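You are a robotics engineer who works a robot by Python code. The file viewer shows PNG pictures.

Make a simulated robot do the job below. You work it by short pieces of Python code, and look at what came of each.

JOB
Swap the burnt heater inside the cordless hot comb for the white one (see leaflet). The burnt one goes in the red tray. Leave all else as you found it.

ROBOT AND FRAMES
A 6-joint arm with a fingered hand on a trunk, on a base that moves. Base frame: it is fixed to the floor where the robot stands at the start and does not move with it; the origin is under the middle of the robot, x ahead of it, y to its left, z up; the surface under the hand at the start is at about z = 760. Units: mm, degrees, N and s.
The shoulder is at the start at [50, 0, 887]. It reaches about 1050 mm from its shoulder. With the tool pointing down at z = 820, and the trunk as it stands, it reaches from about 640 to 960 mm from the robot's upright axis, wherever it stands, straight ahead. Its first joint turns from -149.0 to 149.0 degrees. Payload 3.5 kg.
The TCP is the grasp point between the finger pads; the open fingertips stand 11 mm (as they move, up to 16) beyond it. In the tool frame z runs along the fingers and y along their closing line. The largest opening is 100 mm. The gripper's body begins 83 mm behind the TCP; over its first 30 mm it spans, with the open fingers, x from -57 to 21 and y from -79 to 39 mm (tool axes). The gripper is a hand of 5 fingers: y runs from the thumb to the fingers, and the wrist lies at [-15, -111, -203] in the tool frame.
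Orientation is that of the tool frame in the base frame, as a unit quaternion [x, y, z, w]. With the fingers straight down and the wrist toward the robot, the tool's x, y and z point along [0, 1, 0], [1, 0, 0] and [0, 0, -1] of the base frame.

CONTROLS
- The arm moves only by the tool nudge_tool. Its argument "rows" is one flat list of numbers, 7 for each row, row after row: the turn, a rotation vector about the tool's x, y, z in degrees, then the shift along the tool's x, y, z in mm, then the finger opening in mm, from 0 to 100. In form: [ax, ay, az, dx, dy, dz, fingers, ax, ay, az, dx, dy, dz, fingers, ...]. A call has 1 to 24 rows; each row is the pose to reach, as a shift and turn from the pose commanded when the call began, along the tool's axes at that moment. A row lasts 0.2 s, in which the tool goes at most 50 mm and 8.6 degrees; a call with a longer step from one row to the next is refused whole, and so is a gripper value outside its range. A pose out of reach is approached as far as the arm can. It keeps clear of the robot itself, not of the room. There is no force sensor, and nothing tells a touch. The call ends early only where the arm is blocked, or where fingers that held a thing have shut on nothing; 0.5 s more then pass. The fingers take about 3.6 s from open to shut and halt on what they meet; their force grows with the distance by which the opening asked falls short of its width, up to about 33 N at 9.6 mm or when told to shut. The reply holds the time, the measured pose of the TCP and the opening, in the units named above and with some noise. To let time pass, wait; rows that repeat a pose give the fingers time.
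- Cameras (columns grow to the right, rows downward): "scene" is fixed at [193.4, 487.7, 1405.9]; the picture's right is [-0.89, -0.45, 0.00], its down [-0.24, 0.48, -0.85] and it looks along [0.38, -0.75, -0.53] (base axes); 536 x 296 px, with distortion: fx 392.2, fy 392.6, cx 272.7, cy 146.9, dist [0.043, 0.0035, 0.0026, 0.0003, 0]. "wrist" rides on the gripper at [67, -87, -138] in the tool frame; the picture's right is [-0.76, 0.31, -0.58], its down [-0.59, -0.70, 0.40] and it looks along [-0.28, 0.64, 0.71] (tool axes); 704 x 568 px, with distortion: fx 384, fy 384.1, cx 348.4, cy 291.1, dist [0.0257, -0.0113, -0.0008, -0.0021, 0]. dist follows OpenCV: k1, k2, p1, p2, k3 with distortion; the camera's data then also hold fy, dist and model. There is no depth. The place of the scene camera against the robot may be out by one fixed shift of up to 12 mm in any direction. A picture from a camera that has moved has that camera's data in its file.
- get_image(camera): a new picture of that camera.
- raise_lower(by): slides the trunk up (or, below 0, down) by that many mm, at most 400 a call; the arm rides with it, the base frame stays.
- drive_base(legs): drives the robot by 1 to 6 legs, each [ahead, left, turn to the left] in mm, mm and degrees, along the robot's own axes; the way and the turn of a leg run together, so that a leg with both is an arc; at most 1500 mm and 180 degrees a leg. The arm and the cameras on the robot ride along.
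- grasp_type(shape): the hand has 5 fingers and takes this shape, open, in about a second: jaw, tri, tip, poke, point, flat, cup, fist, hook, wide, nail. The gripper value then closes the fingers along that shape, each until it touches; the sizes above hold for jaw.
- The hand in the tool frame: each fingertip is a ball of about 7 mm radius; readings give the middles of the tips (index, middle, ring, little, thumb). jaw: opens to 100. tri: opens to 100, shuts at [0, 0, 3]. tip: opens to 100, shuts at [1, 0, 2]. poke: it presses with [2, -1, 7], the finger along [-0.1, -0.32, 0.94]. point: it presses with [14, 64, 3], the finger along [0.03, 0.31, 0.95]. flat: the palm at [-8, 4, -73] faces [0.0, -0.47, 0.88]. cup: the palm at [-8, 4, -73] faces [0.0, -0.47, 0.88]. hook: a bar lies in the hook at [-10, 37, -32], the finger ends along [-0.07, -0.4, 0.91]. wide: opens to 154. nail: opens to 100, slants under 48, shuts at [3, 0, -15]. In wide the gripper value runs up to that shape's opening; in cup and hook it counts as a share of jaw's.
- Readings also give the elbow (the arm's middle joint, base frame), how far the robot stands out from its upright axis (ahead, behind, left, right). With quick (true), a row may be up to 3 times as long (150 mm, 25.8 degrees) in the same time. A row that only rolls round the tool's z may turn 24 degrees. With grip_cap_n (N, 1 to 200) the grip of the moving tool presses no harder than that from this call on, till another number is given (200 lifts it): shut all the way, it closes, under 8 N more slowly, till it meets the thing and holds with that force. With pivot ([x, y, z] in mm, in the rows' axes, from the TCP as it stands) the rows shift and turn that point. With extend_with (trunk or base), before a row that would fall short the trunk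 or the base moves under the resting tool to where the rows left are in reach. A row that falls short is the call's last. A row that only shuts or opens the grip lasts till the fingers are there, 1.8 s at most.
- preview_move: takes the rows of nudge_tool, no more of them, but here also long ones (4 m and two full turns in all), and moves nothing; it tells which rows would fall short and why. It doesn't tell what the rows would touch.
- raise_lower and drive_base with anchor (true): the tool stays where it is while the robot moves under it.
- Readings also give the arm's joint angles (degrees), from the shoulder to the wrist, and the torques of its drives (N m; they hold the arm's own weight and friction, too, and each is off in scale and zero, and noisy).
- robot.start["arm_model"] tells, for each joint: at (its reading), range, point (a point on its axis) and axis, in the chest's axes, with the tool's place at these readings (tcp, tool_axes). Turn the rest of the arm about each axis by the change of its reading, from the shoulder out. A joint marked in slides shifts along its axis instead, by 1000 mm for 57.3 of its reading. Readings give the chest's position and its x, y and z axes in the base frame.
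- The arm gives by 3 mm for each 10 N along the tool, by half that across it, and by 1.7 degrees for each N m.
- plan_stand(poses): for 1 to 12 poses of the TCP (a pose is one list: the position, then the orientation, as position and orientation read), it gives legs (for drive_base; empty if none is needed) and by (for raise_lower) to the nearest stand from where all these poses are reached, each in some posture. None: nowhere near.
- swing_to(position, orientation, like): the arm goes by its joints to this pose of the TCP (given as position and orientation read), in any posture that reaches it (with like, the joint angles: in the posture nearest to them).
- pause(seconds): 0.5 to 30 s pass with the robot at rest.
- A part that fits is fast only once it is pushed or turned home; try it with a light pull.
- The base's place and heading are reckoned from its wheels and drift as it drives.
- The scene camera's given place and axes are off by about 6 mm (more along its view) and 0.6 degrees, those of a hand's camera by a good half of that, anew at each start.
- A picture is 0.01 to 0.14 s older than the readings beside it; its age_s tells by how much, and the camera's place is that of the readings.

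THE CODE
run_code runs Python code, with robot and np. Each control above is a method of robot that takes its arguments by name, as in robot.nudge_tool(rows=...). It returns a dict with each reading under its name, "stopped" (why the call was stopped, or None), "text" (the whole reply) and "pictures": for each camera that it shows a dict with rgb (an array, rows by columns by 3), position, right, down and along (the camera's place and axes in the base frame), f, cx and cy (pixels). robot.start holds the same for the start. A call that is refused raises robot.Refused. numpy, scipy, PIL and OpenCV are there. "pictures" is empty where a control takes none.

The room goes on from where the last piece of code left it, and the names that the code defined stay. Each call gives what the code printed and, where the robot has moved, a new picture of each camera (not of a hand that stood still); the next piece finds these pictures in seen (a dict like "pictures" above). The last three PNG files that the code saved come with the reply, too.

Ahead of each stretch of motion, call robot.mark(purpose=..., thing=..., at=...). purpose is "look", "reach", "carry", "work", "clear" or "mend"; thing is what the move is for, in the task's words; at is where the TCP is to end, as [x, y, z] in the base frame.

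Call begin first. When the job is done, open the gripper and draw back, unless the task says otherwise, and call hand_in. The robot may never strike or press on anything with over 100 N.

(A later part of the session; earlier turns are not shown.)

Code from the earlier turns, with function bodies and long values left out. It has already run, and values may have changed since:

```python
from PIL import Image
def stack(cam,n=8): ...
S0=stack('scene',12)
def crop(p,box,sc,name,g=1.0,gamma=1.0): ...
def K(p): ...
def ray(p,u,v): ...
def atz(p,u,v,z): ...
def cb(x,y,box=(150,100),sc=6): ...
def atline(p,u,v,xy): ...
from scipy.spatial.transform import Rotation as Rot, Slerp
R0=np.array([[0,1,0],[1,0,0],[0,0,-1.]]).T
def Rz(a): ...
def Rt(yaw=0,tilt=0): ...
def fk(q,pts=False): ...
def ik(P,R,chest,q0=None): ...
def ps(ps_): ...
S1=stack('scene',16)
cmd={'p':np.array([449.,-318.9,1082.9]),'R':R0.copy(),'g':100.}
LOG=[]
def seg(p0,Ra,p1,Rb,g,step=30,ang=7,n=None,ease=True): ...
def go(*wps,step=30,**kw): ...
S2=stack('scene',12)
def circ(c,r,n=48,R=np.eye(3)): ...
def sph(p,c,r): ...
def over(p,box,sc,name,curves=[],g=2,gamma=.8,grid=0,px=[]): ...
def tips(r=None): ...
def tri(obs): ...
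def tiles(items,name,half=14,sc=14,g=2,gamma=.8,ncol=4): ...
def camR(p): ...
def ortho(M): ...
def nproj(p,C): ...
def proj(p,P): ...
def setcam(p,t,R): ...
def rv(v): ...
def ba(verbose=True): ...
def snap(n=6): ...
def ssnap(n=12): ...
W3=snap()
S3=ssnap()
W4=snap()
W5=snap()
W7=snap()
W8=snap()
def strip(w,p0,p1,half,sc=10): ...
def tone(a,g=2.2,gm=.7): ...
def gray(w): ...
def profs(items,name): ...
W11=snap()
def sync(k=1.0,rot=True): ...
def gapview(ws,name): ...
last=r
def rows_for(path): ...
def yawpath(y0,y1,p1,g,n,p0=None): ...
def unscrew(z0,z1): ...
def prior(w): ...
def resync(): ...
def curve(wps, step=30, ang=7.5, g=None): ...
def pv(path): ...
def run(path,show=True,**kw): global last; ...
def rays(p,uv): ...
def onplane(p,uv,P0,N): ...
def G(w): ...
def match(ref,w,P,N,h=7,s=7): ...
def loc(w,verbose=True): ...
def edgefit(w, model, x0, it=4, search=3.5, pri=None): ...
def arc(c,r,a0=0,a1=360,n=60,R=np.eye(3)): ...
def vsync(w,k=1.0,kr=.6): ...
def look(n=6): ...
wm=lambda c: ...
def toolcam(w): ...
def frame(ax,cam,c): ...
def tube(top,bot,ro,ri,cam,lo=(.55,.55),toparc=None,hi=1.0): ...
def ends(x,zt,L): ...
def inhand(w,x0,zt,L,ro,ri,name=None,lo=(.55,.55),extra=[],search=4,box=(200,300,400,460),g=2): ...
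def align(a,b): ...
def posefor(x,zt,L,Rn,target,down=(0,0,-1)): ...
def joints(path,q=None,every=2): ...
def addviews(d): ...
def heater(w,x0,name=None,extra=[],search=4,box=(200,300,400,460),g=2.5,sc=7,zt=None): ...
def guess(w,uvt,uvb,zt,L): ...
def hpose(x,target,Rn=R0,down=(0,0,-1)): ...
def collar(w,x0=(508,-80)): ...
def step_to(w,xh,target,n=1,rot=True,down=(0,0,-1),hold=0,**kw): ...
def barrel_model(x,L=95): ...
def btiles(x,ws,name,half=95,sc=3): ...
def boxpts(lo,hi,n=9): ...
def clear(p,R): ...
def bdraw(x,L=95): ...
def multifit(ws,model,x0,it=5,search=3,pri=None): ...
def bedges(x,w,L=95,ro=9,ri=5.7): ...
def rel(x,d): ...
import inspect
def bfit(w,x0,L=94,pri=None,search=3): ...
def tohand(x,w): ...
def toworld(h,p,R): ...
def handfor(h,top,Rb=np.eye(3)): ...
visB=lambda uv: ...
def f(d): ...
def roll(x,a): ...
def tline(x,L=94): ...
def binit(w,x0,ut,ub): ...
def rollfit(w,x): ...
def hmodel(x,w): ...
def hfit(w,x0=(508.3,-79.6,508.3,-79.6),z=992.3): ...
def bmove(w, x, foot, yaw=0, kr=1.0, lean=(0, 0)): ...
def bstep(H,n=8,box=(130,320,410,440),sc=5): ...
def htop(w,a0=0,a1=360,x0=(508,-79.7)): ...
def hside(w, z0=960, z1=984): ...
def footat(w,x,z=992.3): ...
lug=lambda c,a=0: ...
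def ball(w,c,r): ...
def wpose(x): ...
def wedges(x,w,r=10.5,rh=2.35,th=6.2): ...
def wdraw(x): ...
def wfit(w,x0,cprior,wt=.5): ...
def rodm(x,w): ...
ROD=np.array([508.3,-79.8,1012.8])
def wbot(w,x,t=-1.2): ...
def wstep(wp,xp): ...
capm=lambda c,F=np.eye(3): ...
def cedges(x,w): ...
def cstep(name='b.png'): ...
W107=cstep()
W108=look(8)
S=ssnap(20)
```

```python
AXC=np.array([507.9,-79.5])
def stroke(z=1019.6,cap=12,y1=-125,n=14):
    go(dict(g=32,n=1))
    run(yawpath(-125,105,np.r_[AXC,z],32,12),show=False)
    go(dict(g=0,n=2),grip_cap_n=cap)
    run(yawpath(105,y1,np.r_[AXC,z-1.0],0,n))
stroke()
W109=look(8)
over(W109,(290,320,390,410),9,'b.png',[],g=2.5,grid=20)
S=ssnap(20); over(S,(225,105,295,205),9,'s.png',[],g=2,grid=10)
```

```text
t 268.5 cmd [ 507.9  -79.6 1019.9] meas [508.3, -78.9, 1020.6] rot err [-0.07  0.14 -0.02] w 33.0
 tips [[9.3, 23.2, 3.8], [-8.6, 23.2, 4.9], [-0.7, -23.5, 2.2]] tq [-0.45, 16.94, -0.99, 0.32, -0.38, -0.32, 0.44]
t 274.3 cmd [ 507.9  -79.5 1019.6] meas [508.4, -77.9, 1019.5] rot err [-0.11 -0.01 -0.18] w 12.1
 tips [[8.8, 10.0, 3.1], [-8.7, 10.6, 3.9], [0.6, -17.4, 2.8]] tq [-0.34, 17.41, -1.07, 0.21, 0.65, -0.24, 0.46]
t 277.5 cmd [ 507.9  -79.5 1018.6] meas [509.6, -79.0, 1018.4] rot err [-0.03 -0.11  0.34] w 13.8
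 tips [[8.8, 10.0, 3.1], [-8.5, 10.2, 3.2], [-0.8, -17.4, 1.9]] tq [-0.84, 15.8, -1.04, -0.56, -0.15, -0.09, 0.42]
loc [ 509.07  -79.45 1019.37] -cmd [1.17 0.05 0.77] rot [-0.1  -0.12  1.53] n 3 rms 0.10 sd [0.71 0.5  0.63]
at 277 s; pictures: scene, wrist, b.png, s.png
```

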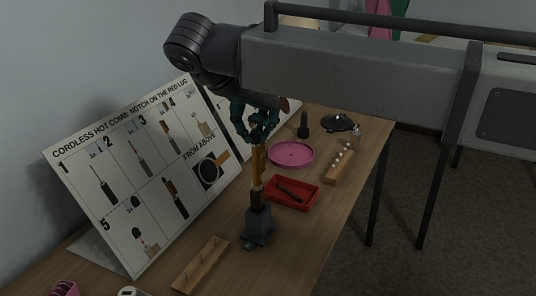

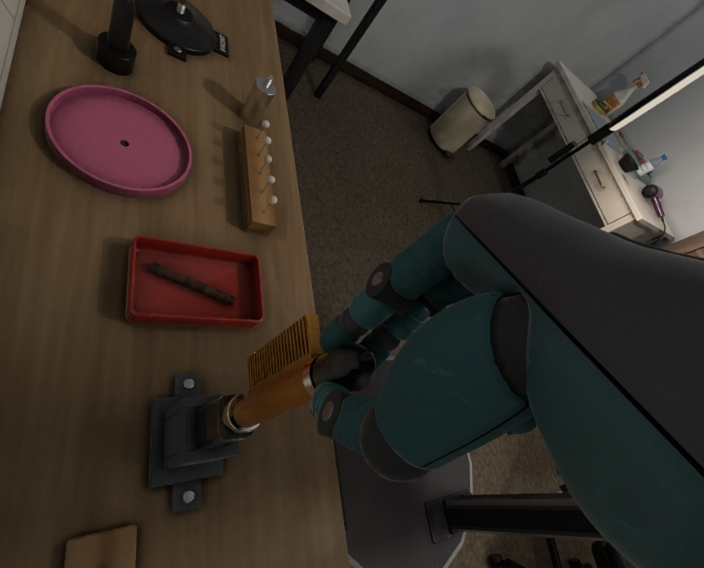

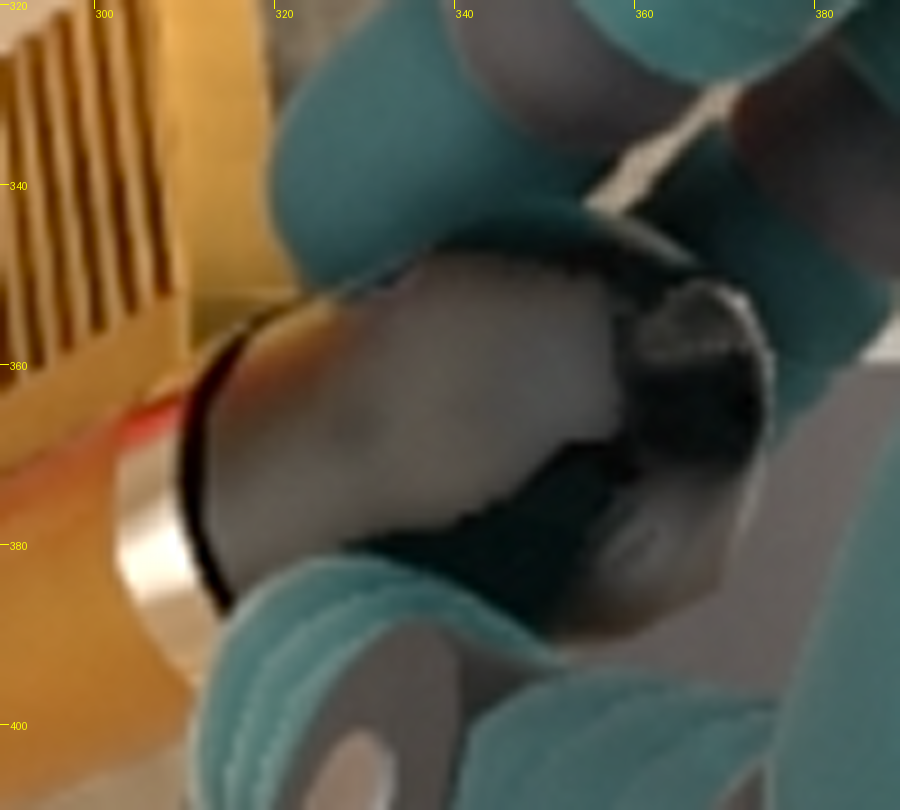

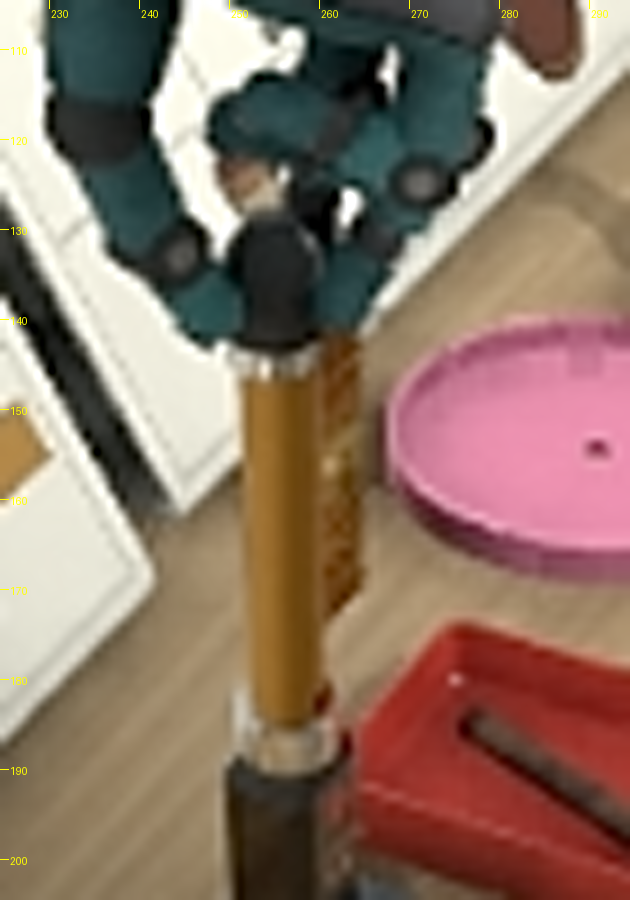

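```python
P105=np.array([507.9,-81.2]); P125=np.array([507.7,-79.9])
def stroke(z=1019.4,cap=12,y1=-125,n=14):
    go(dict(g=32,n=1),show=False)
    run(yawpath(-125,105,np.r_[P105,z],32,12),show=False)
    go(dict(g=0,n=2),grip_cap_n=cap)
    run(yawpath(105,y1,np.r_[P125,z-.7],0,n))
WS=[W108,W109]
def tiles(ws,name='b.png',box=(295,340,345,400),sc=8):
    ims=[]
    for w in ws: over(w,box,sc,'t.bmp',[],g=2.5); ims.append(np.array(Image.open('t.bmp')))
    Image.fromarray(np.hstack(ims)).save(name)
for k in range(2):
    stroke(); WS.append(snap(8))
tiles(WS[-4:])
```

```text
t 284.2 cmd [ 507.9  -81.2 1019.4] meas [507.1, -80.2, 1017.8] rot err [-0.01  0.11 -0.18] w 13.2
 tips [[7.9, 12.7, 3.0], [-8.9, 12.0, 3.4], [0.2, -15.1, 2.9]] tq [-0.27, 17.61, -1.06, 0.2, 0.59, -0.21, 0.44]
t 288.1 cmd [ 507.7  -79.9 1018.7] meas [507.4, -80.1, 1018.4] rot err [0.18 0.18 0.2 ] w 12.0
 tips [[7.9, 12.7, 3.0], [-9.0, 12.1, 2.9], [-1.0, -13.7, 2.9]] tq [0.21, 18.37, -1.16, -0.07, -0.64, -0.51, 0.46]
t 294.6 cmd [ 507.9  -81.2 1019.4] meas [508.4, -82.0, 1020.4] rot err [-0.01  0.11 -0.18] w 11.4
 tips [[8.8, 11.9, 2.7], [-8.7, 11.3, 3.5], [0.4, -16.0, 3.8]] tq [-0.05, 18.04, -1.13, 0.54, 0.61, -0.35, 0.44]
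t 298.7 cmd [ 507.7  -79.9 1018.7] meas [508.5, -79.8, 1019.1] rot err [-0.11  0.03  0.2 ] w 11.4
 tips [[8.2, 12.0, 3.0], [-8.7, 11.3, 3.5], [0.8, -16.0, 2.4]] tq [-0.09, 15.76, -1.02, 0.46, -0.25, -0.04, 0.39]
at 299 s; pictures: scene, wrist, b.png
```

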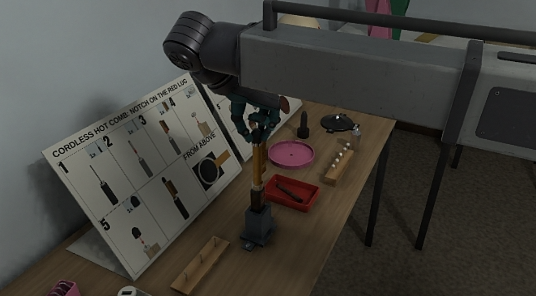

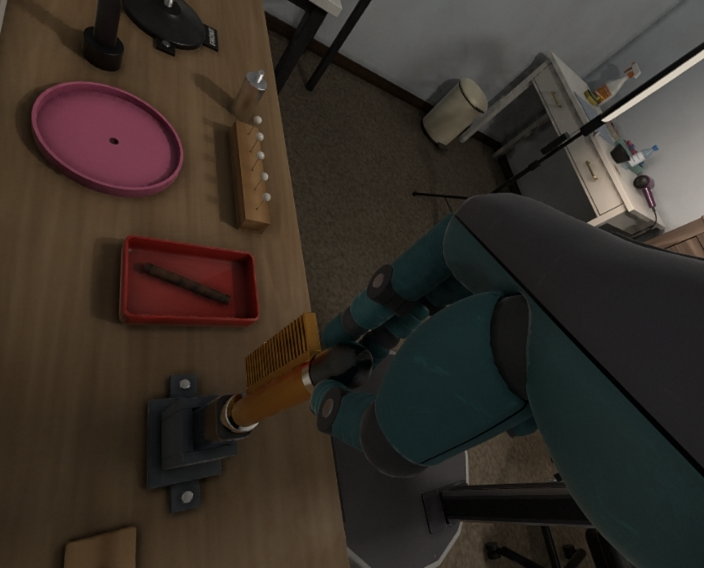

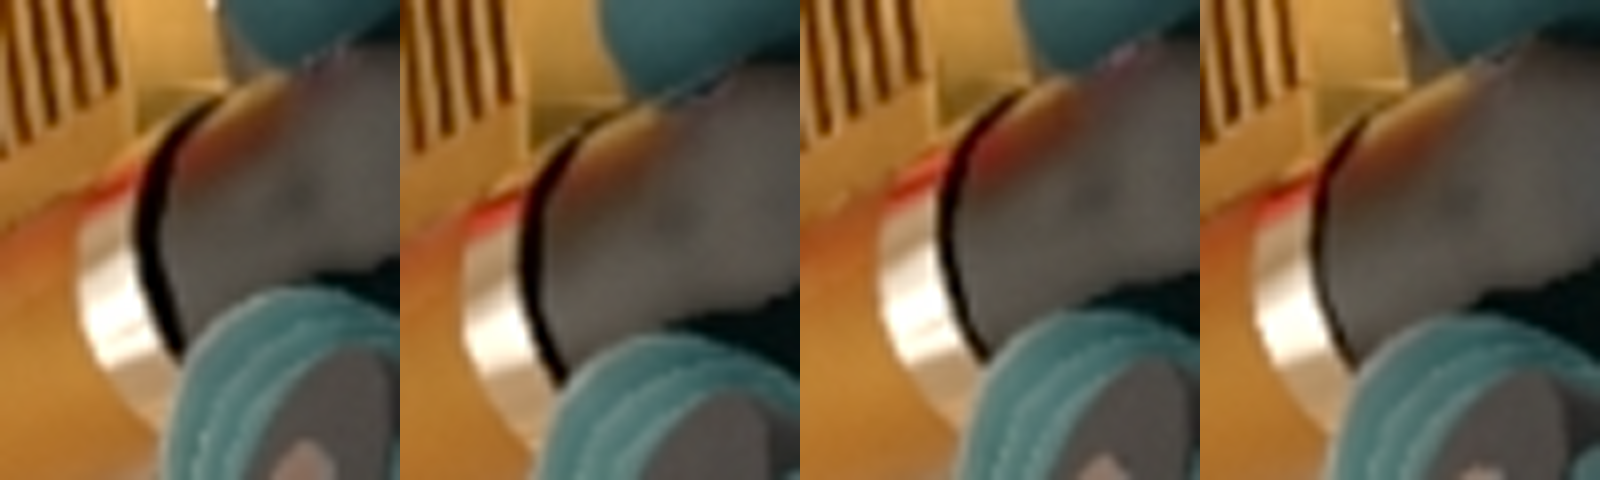

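```python
for k in range(3):
    stroke(z=1019.0-.3*k,cap=14); WS.append(snap(8))
tiles(WS[-4:])
```

```text
t 305.5 cmd [ 507.9  -81.2 1019. ] meas [507.3, -82.7, 1018.0] rot err [0.08 0.24 0.17] w 15.9
 tips [[7.9, 12.9, 3.8], [-8.7, 14.1, 2.5], [1.5, -15.7, 1.5]] tq [-0.83, 19.01, -1.03, 0.27, 0.77, -0.4, 0.5]
t 308.9 cmd [ 507.7  -79.9 1018.3] meas [507.6, -78.9, 1018.6] rot err [0.03 0.11 0.34] w 10.6
 tips [[8.8, 11.2, 2.8], [-9.0, 12.4, 4.1], [0.5, -14.9, 2.5]] tq [0.03, 18.2, -1.04, 0.64, -0.6, -0.44, 0.44]
t 315.6 cmd [ 507.9  -81.2 1018.7] meas [508.1, -81.8, 1019.0] rot err [-0.13  0.1  -0.07] w 15.8
 tips [[9.3, 13.5, 3.3], [-9.3, 14.0, 2.8], [0.0, -14.5, 2.9]] tq [-0.19, 18.1, -1.04, 0.49, 0.7, -0.35, 0.43]
t 318.9 cmd [ 507.7  -79.9 1018. ] meas [508.1, -79.6, 1019.2] rot err [ 0.11 -0.03  0.2 ] w 12.6
 tips [[7.4, 13.0, 3.4], [-8.3, 12.8, 2.5], [-0.2, -13.9, 3.0]] tq [0.27, 16.5, -1.19, 0.32, -0.37, -0.45, 0.42]
t 325.5 cmd [ 507.9  -81.2 1018.4] meas [505.7, -81.9, 1017.4] rot err [ 0.01 -0.11 -0.05] w 15.1
 tips [[8.6, 12.8, 3.1], [-10.4, 15.1, 3.0], [0.0, -14.0, 2.0]] tq [-0.21, 17.82, -1.08, 0.3, 0.69, -0.25, 0.46]
t 328.7 cmd [ 507.7  -79.9 1017.7] meas [509.0, -80.7, 1018.0] rot err [-0.36 -0.37  0.09] w 14.5
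 tips [[8.0, 13.4, 2.7], [-9.3, 14.2, 2.8], [0.7, -13.0, 2.2]] tq [0.38, 17.96, -1.08, -0.05, -0.59, -0.59, 0.42]
at 329 s; pictures: scene, wrist, b.png
```

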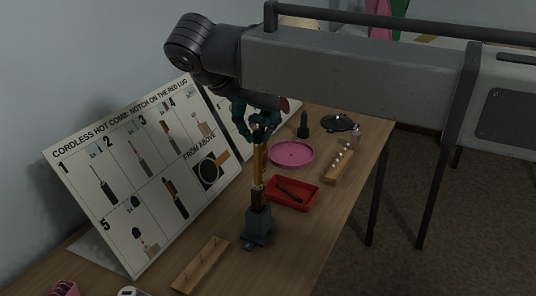

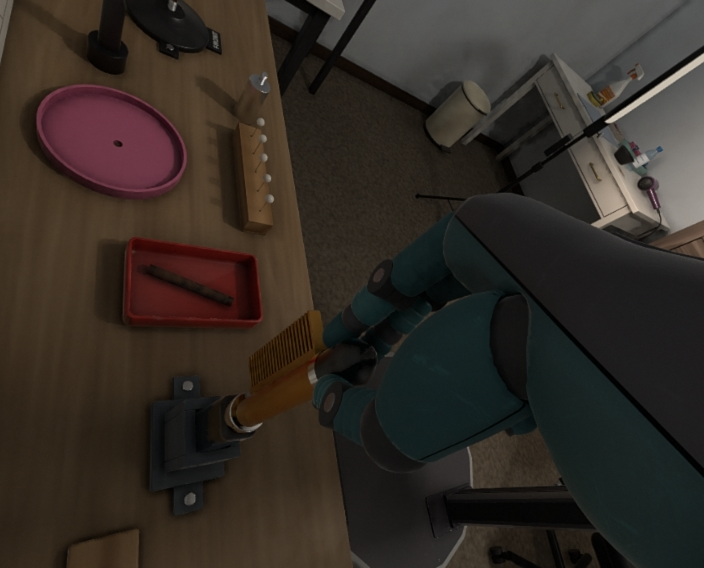

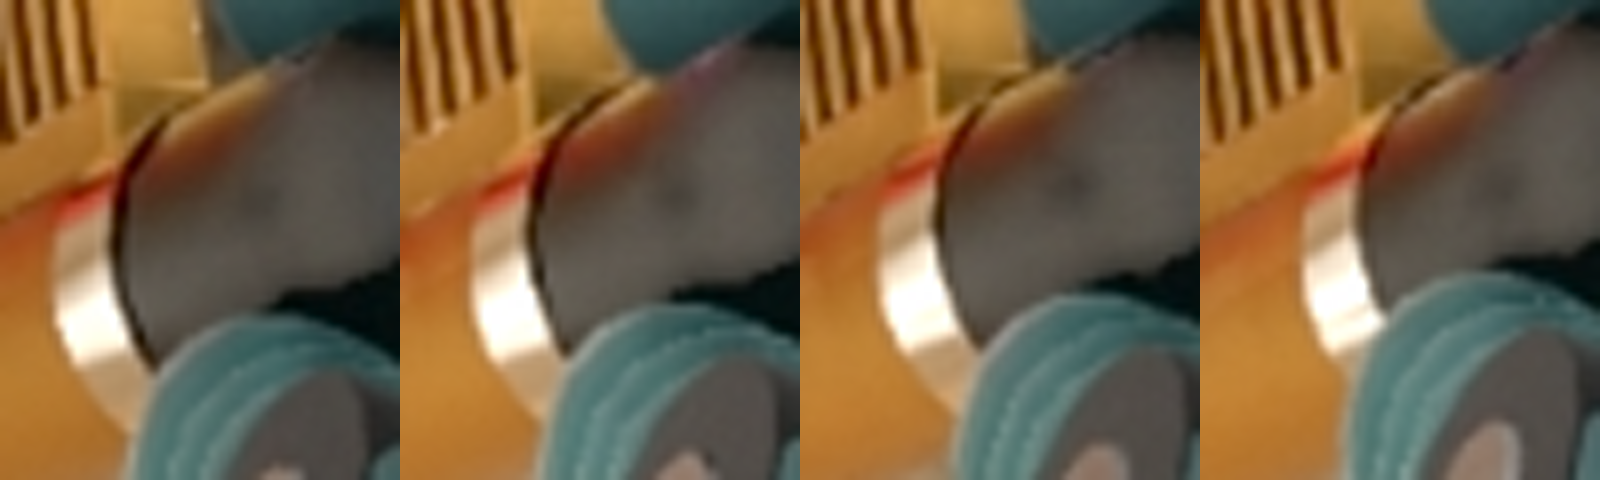

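```python
stroke(z=1018.4,cap=20,y1=-30,n=9)
Wa=look(6)
def deflect(): 
    f=np.array(last['fingertips']); return (f[0,0]+f[1,0])/2-f[4,0]
print('deflect',deflect())
if abs(deflect())<2.5:
    run(yawpath(-30,-125,np.r_[P125,1017.6],0,8)); print('deflect',deflect())
WS.append(snap(8)); tiles([WS[-3],WS[-2],Wa,WS[-1]],box=(280,300,380,420),sc=4)
```

```text
t 335.4 cmd [ 507.9  -81.2 1018.4] meas [509.0, -82.0, 1020.0] rot err [-0.03  0.23  0.17] w 14.4
 tips [[7.8, 12.7, 2.5], [-9.3, 11.8, 2.4], [-0.6, -15.8, 1.6]] tq [-0.2, 18.35, -1.22, 0.38, 0.74, -0.37, 0.45]
t 337.8 cmd [ 507.7  -79.9 1017.7] meas [506.8, -79.5, 1017.9] rot err [-0.2  -0.11  0.1 ] w 12.5
 tips [[8.8, 12.0, 2.9], [-9.3, 11.8, 2.4], [-0.5, -15.4, 2.1]] tq [-0.96, 14.41, -1.21, -0.03, -0.23, 1.0, 0.43]
loc [ 507.48  -80.56 1019.12] -cmd [-0.22 -0.66  1.42] rot [-0.12 -0.16  0.03] n 28 rms 0.11 sd [0.21 0.27 0.25]
deflect 0.25
t 340.3 cmd [ 507.7  -79.9 1017.6] meas [507.9, -80.7, 1018.7] rot err [-0.11  0.03 -0.17] w 13.5
 tips [[9.8, 11.6, 3.4], [-8.1, 11.6, 3.5], [-1.4, -14.2, 1.4]] tq [-0.46, 17.88, -1.04, 0.23, -0.59, -0.5, 0.48]
deflect 2.2500000000000004
at 340 s; pictures: scene, wrist, b.png
```

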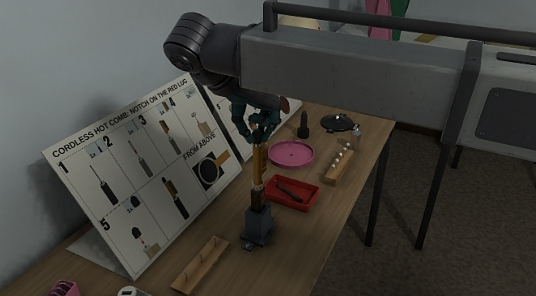

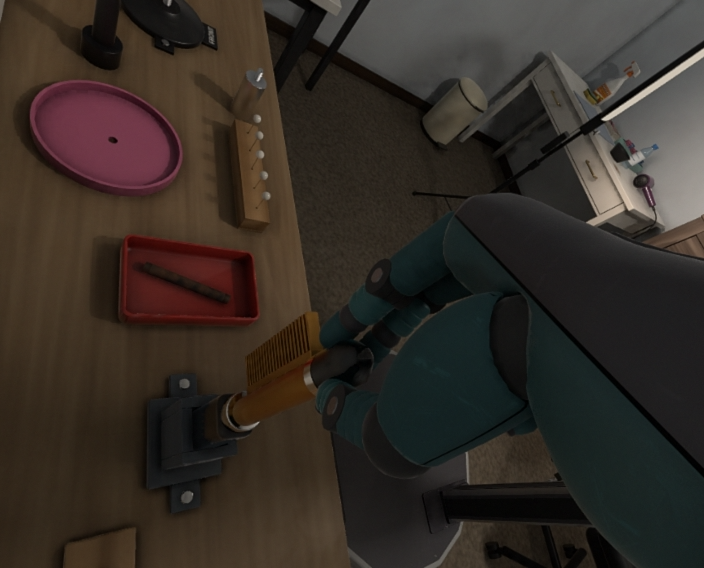

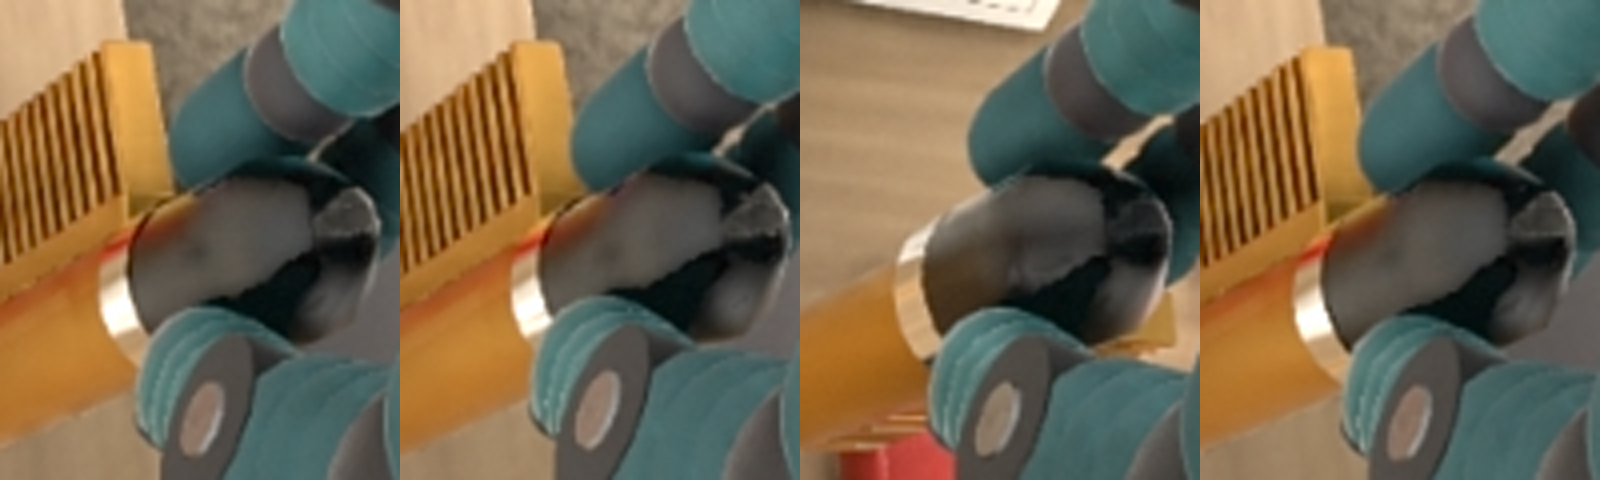

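```python
am=robot.start['arm_model']; print(am if len(str(am))<2500 else list(am))
print(last['text'])
print(pv(yawpath(-125,-155,cmd['p'],0,6)))
print([(r['t'],r['joint torques'][6],round((r['fingertips'][0][0]+r['fingertips'][1][0])/2-r['fingertips'][4][0],1)) for _,_,r in LOG if 8<r['t']<40])
```

```text
{'at': [33.28, 123.16, 0.0, 14.2, 19.28, -90.9, -27.35], 'range': [[-147.0, 147.0], [38.0, 138.0], [0.0, 0.0], [0.0, 19.0], [-164.0, 164.0], [-115.0, 115.0], [-172.0, 172.0]], 'point': [[50.5, 0.1, -129.7], [50.6, 0.1, 0.3], [302.7, -165.3, 197.0], [490.3, -288.3, 343.5], [490.3, -288.3, 343.5], [560.3, -334.2, 398.1], [599.4, -334.2, 346.2]], 'axis': [[-0.0007, -0.0001, -1.0], [-0.5487, -0.836, 0.0004], [0.0, 0.0, 0.0], [0.7003, -0.4593, 0.5466], [0.7003, -0.4593, 0.5466], [-0.3671, -0.8883, -0.2761], [0.6012, -0.0001, -0.7991]], 'slides': [False, False, False, True, False, False, False], 'tcp': [671.4, -319.3, 195.1], 'tool_axes': [[0.0, 1.0, -0.0001], [1.0, 0.0, -0.0007], [-0.0007, -0.0001, -1.0]]}
t: 340.3
position: [507.9, -80.7, 1018.7]
orientation: [0.953, -0.302, 0.0, 0.001]
gripper_width: 13.5
shape: tri
fingertips: [[9.8, 11.6, 3.4], [-8.1, 11.6, 3.5], [-22.9, -19.9, -55.2], [-31.8, -17.8, -63.7], [-1.4, -14.2, 1.4]]
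joint angles: [-1.5, 90.9, 0.0, 14.4, -31.5, -111.8, 120.3]
joint torques: [-0.46, 17.88, -1.04, 0.23, -0.59, -0.5, 0.48]
elbow: [460.4, 17.9, 1218.4]
joints allow a turn about the tool's z of: [0.0, -240.0]
trunk travel left (down, up): [-704.0, 6.0]
robot x, y, heading: [-219.8, 1.2, 0.2]
stands out: [861.0, 322.0, 310.0, 310.0]
chest position: [-221.3, 1.4, 1208.5]
chest axes: [[1.0, -0.0001, 0.0001], [0.0001, 1.0, -0.0006], [-0.0001, 0.0006, 1.0]]
would fall short: row 3, 4, 5, 6 (row 3: joint 5 at its end (1 is at the shoulder); short by 2.0 mm and 6.0 degrees; no clear posture reaches the last pose from here; it does with the base 212.0 mm ahead and 212.0 to the left; it does with the tool turned by [6.0, -14.0, 0.0] degrees about the base axes; with extend_with the robot looks for a place from which the rows are in reach)
[(8.3, 0.43, -1.1), (9.6, 0.45, -1.1), (11.5, 0.47, -1.8), (15.2, 0.38, -0.2), (16.8, 0.44, -1.0), (20.3, 0.53, -0.3), (24.5, 0.4, 0.5), (26.4, 0.42, -0.5), (29.2, 0.46, 0.8), (32.7, 0.39, 0.8), (34.3, 0.42, -0.9), (37.2, 0.5, -2.1)]
at 340 s; pictures: scene, wrist
```

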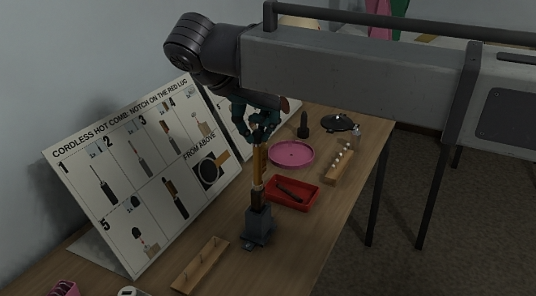

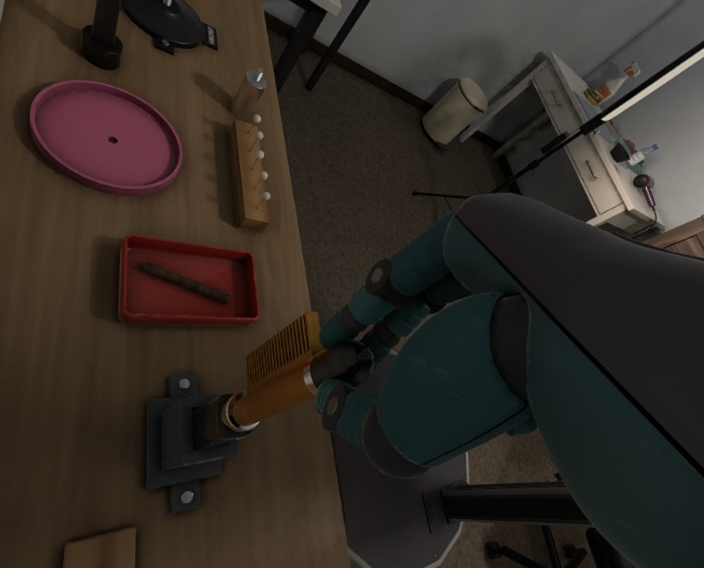

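```python
go(dict(g=32,n=1),show=False)
run(yawpath(-125,45,[507.9,-80.3,1018.0],32,9),show=False)
go(dict(g=0,n=2),grip_cap_n=20)
T=[look(6)]
for y0,y1 in ((45,20),(20,-5)):
    run(yawpath(y0,y1,cmd['p'],0,3)); T.append(look(6)); print('deflect',deflect())
tiles(T,box=(280,300,400,440),sc=4)
```

```text
t 346.7 cmd [ 507.9  -80.3 1018. ] meas [507.6, -81.1, 1018.9] rot err [ 0.    0.   -0.03] w 14.0
 tips [[8.1, 11.8, 2.8], [-8.2, 12.4, 3.8], [0.2, -15.7, 1.9]] tq [-0.31, 15.78, -1.13, 0.26, 0.7, 0.55, 0.44]
loc [ 507.75  -80.03 1018.87] -cmd [-0.15  0.27  0.87] rot [-0.05  0.08  0.03] n 10 rms 0.09 sd [0.38 0.32 0.4 ]
t 347.9 cmd [ 507.9  -80.3 1018. ] meas [507.5, -81.0, 1017.6] rot err [ 0.03 -0.16 -0.05] w 13.2
 tips [[7.5, 10.8, 2.8], [-9.9, 10.4, 3.1], [0.4, -15.2, 1.9]] tq [0.49, 14.77, -1.1, 0.26, 0.43, 0.77, 0.39]
loc [ 508.01  -80.07 1018.36] -cmd [0.11 0.23 0.36] rot [ 0.06 -0.01 -0.07] n 29 rms 0.07 sd [0.28 0.23 0.34]
deflect -1.6
t 349.7 cmd [ 507.9  -80.3 1018. ] meas [507.1, -81.3, 1017.8] rot err [-0.01 -0.16  0.22] w 12.7
 tips [[7.5, 10.8, 2.8], [-9.9, 10.4, 3.1], [0.4, -15.2, 1.9]] tq [0.49, 16.29, -1.0, 0.42, 0.19, 1.33, 0.42]
loc [ 507.9   -80.44 1018.75] -cmd [-0.   -0.14  0.75] rot [-0.07 -0.09 -0.02] n 45 rms 0.07 sd [0.16 0.2  0.23]
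deflect -1.6
at 350 s; pictures: scene, wrist, b.png
```

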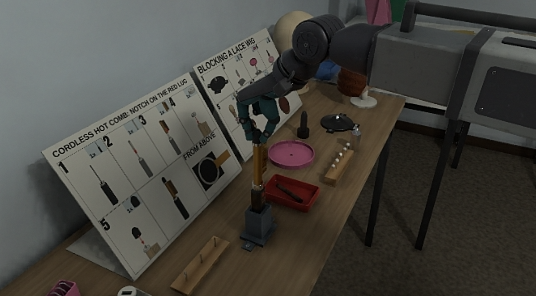

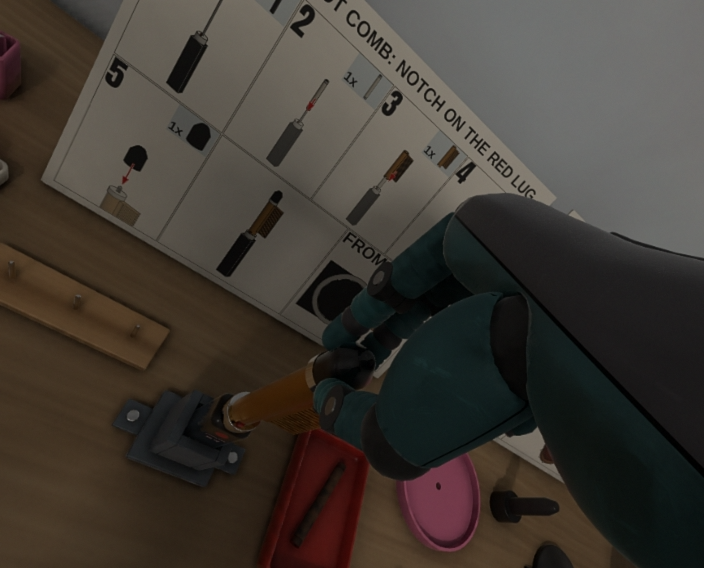

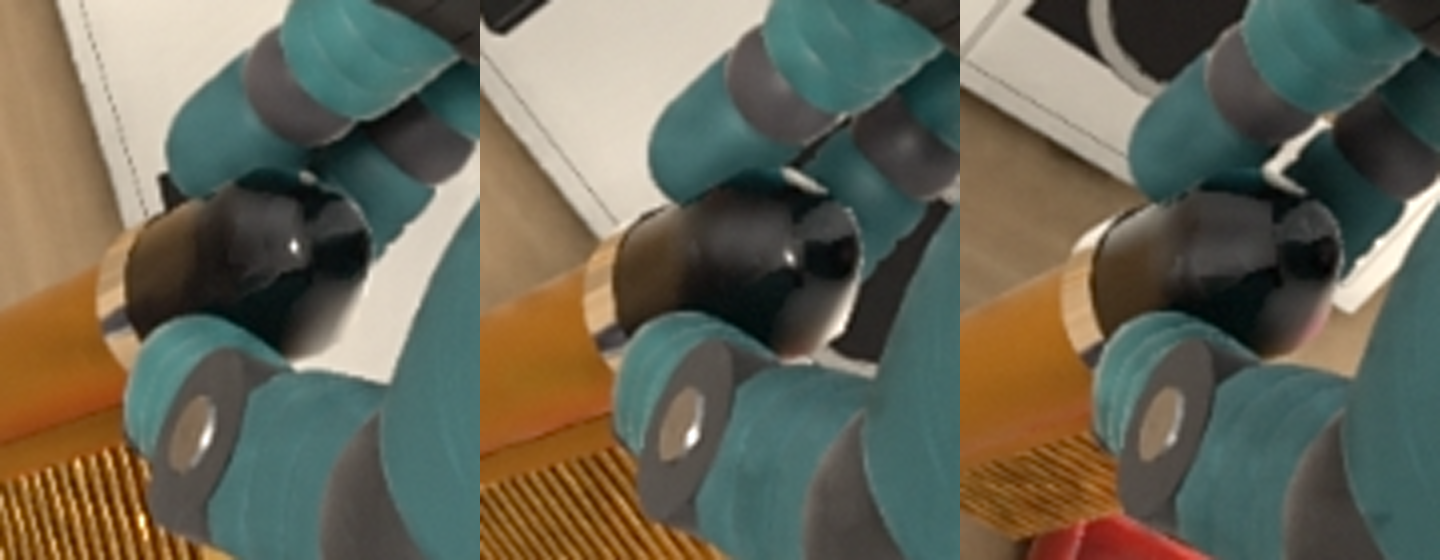

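```python
T=T[-1:]
for y0,y1 in ((-5,-30),(-30,-55)):
    run(yawpath(y0,y1,cmd['p']-[0,0,.3],0,3)); T.append(look(6)); print('deflect',deflect())
    if abs(deflect())>3: break
tiles(T,box=(280,300,400,440),sc=4)
S=ssnap(20); over(S,(225,105,295,255),7,'s.png',[],g=2,grid=10)
```

```text
t 350.7 cmd [ 507.9  -80.3 1017.7] meas [507.7, -79.8, 1017.1] rot err [ 0.06 -0.1   0.  ] w 11.8
 tips [[7.5, 10.8, 2.8], [-9.9, 10.4, 3.1], [0.4, -15.2, 1.9]] tq [-0.35, 16.1, -0.92, 0.08, -0.33, 1.05, 0.45]
loc [ 508.04  -81.28 1018.72] -cmd [ 0.14 -0.98  1.02] rot [0.07 0.04 0.49] n 30 rms 0.09 sd [0.18 0.25 0.23]
deflect -1.6
t 351.6 cmd [ 507.9  -80.3 1017.4] meas [508.0, -79.3, 1017.0] rot err [ 0.1  -0.33 -0.09] w 11.6
 tips [[7.5, 10.8, 2.8], [-9.9, 10.4, 3.1], [-0.6, -14.7, 1.9]] tq [-0.32, 15.7, -1.09, 0.08, -0.65, 0.51, 0.45]
loc [ 507.98  -80.73 1018.65] -cmd [ 0.08 -0.43  1.25] rot [-0.05 -0.16  0.24] n 16 rms 0.12 sd [0.34 0.34 0.31]
deflect -0.6000000000000002
at 352 s; pictures: scene, wrist, b.png, s.png
```

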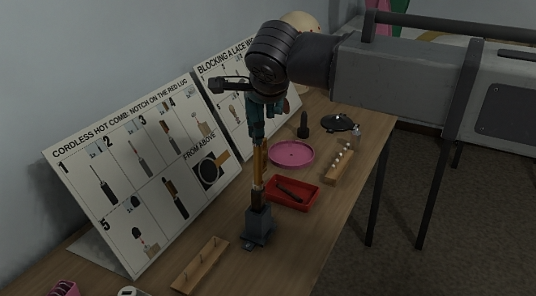

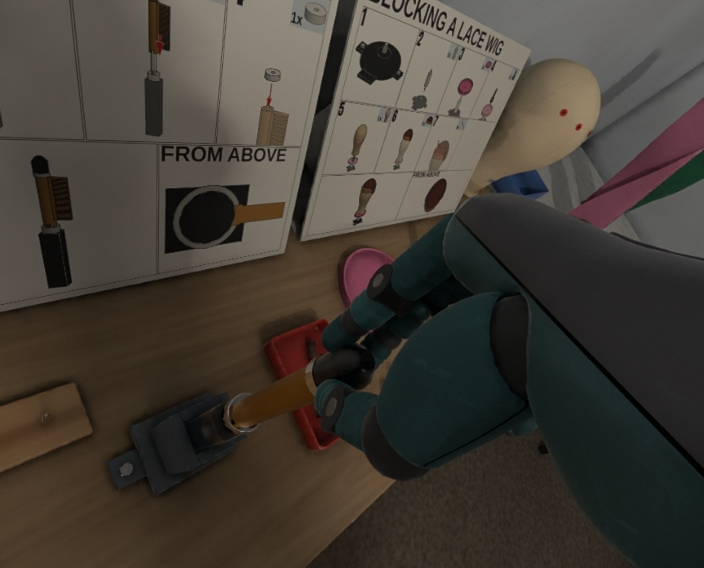

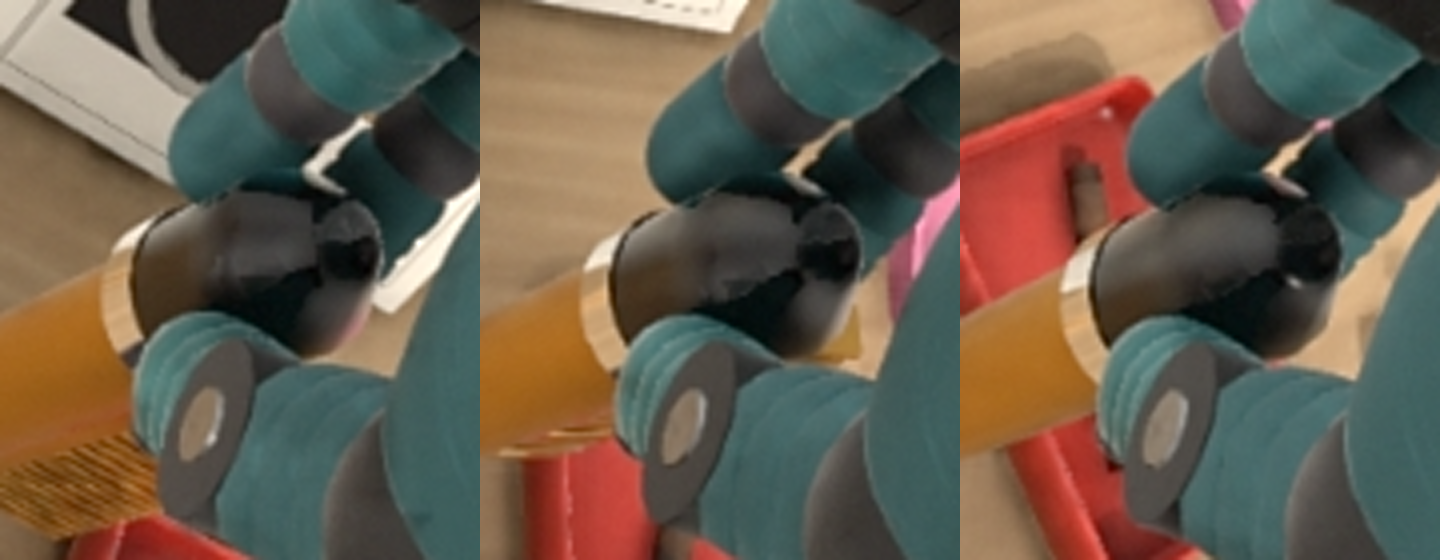

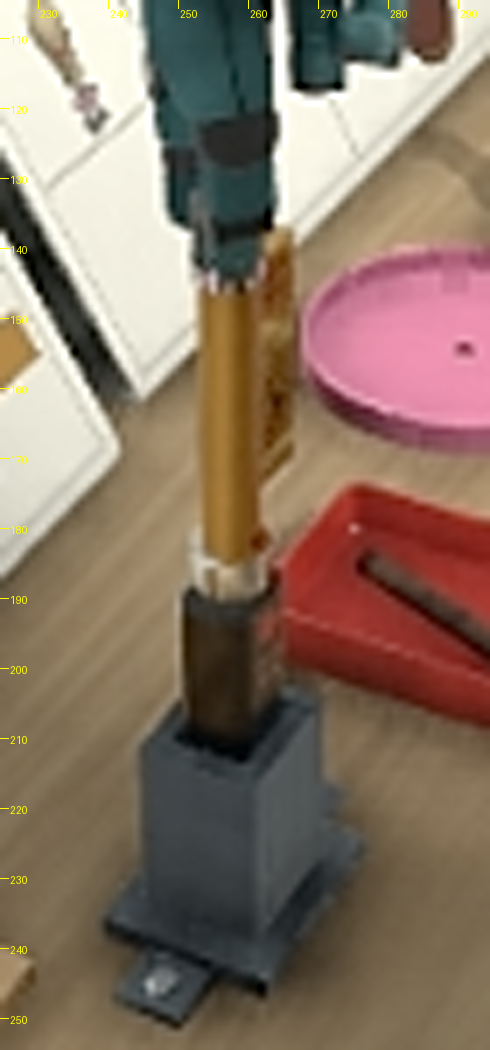

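```python
import re
for k in sorted([k for k in globals() if re.fullmatch(r'[WS]\w{0,4}',k) and isinstance(globals()[k],dict) and 'rgb' in globals()[k]],key=lambda s:(len(s),s)):
    w=globals()[k]; t=w.get('r',{}).get('t')
    if t is None or t<118:
        c=w.get('cmd'); print(k,t,w['rgb'].shape[:2],w['position'].round(),None if c is None else (c[0].round(1),round(np.degrees(Rot.from_matrix(c[1]@R0.T).as_rotvec())[2])))
for L_ in LOG:
    r=L_[2]
    if r['t']<21: print(r['t'],L_[0].round(1),round(np.degrees(Rot.from_matrix(L_[1]@R0.T).as_rotvec())[2]),r['position'],r['gripper_width'],r['joint torques'][3:])
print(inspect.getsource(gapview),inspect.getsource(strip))
```

```text
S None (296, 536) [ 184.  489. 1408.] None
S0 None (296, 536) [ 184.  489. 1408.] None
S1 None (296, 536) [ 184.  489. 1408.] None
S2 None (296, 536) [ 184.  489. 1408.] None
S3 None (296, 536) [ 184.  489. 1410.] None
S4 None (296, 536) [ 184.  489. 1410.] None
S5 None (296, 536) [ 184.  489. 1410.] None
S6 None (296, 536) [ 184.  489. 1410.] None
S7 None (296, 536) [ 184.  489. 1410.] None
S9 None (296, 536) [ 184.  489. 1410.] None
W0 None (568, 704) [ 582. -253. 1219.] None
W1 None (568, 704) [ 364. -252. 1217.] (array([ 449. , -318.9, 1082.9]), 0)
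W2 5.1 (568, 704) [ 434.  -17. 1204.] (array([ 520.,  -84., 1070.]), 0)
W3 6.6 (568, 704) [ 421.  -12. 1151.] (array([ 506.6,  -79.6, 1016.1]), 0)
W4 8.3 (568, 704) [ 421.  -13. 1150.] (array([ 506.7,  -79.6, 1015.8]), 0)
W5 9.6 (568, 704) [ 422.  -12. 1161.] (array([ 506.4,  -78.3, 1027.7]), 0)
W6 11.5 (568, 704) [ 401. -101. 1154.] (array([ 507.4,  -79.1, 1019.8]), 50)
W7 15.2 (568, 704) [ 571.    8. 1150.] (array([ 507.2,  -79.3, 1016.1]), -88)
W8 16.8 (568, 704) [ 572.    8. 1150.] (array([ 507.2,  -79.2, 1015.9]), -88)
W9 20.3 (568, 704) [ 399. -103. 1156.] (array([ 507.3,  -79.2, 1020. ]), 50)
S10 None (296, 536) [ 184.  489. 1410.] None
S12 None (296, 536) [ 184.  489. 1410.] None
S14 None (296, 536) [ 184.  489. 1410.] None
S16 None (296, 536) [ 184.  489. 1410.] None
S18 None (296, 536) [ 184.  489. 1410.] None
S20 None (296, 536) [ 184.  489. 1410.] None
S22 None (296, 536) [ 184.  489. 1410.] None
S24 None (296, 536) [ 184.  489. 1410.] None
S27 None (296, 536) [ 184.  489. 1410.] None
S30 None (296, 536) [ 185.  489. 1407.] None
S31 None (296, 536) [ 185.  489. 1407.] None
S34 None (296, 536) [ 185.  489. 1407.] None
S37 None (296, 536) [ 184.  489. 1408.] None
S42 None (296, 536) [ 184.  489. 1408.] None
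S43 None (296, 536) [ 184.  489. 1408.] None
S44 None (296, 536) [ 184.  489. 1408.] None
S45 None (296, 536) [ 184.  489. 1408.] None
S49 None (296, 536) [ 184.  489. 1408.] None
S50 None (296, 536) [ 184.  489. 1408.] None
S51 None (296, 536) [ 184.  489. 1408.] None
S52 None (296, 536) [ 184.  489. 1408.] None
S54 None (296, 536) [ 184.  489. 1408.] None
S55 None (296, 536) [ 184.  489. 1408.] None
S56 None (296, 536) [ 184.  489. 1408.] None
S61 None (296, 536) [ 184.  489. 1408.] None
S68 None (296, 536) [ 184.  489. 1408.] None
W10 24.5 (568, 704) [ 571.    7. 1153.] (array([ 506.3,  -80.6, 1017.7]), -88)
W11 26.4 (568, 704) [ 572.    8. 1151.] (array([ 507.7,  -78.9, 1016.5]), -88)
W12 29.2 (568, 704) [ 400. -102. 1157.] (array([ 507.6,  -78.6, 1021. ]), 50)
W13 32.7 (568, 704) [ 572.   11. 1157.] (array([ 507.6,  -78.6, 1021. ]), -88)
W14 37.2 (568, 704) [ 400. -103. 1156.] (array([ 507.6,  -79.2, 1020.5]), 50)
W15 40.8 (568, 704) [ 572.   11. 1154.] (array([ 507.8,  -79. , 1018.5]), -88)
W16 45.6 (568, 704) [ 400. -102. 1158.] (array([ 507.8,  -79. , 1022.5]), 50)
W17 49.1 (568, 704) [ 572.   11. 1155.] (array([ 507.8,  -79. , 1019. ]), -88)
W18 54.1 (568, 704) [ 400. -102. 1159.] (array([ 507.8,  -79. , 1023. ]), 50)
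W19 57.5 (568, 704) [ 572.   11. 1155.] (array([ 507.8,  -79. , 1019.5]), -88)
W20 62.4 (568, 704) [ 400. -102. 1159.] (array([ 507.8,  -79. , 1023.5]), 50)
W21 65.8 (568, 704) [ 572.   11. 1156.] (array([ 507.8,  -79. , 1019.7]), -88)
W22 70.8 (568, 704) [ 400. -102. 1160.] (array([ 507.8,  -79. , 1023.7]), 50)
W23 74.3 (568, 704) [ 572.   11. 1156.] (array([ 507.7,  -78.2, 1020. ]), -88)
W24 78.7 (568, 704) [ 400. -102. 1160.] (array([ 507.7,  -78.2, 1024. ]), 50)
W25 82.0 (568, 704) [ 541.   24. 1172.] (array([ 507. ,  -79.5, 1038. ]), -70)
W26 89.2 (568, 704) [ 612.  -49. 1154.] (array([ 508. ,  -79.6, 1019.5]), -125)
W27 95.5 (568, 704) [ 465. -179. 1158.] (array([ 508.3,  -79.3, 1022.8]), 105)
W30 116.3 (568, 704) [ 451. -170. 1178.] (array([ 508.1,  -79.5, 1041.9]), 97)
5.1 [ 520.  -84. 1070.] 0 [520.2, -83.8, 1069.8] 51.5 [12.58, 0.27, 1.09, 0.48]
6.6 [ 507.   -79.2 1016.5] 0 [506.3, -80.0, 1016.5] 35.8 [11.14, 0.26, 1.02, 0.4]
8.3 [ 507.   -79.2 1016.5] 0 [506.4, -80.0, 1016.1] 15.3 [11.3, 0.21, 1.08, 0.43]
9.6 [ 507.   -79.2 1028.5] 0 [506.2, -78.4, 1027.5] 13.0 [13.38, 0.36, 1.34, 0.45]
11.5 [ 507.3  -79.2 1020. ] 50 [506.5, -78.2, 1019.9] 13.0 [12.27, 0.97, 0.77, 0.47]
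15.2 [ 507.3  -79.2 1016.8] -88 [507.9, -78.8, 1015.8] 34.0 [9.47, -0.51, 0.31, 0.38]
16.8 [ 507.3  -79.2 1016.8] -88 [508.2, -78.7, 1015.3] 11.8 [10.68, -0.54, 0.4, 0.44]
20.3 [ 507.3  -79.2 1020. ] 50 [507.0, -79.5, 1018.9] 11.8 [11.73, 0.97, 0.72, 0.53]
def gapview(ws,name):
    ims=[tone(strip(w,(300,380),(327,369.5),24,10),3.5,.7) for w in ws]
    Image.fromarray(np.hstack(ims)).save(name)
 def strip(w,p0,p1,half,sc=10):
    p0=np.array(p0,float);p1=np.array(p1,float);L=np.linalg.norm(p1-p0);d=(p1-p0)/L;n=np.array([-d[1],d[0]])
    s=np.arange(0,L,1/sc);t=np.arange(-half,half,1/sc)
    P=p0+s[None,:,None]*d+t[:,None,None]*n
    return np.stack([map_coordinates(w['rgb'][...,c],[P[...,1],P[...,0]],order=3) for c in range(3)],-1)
at 352 s; pictures: none, as the robot has not moved
```

```python
rows_=[]
for ws in ([W3,W4,W5,W7,W8,W11],[W107,T[0],T[1],T[2],Wa,WS[-1]]):
    rows_.append(np.hstack([tone(strip(w,(298,381),(327,369.5),24,9),3.5,.7) for w in ws]))
Image.fromarray(np.vstack(rows_)).save('b.png')
ims=[]
for s in (S0,S1,S2,S3,S):
    over(s,(240,125,275,215),8,'t.bmp',[],g=2,grid=10); ims.append(np.array(Image.open('t.bmp')))
Image.fromarray(np.hstack(ims)).save('s.png')
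```

```text
at 352 s; pictures: b.png, s.png
```

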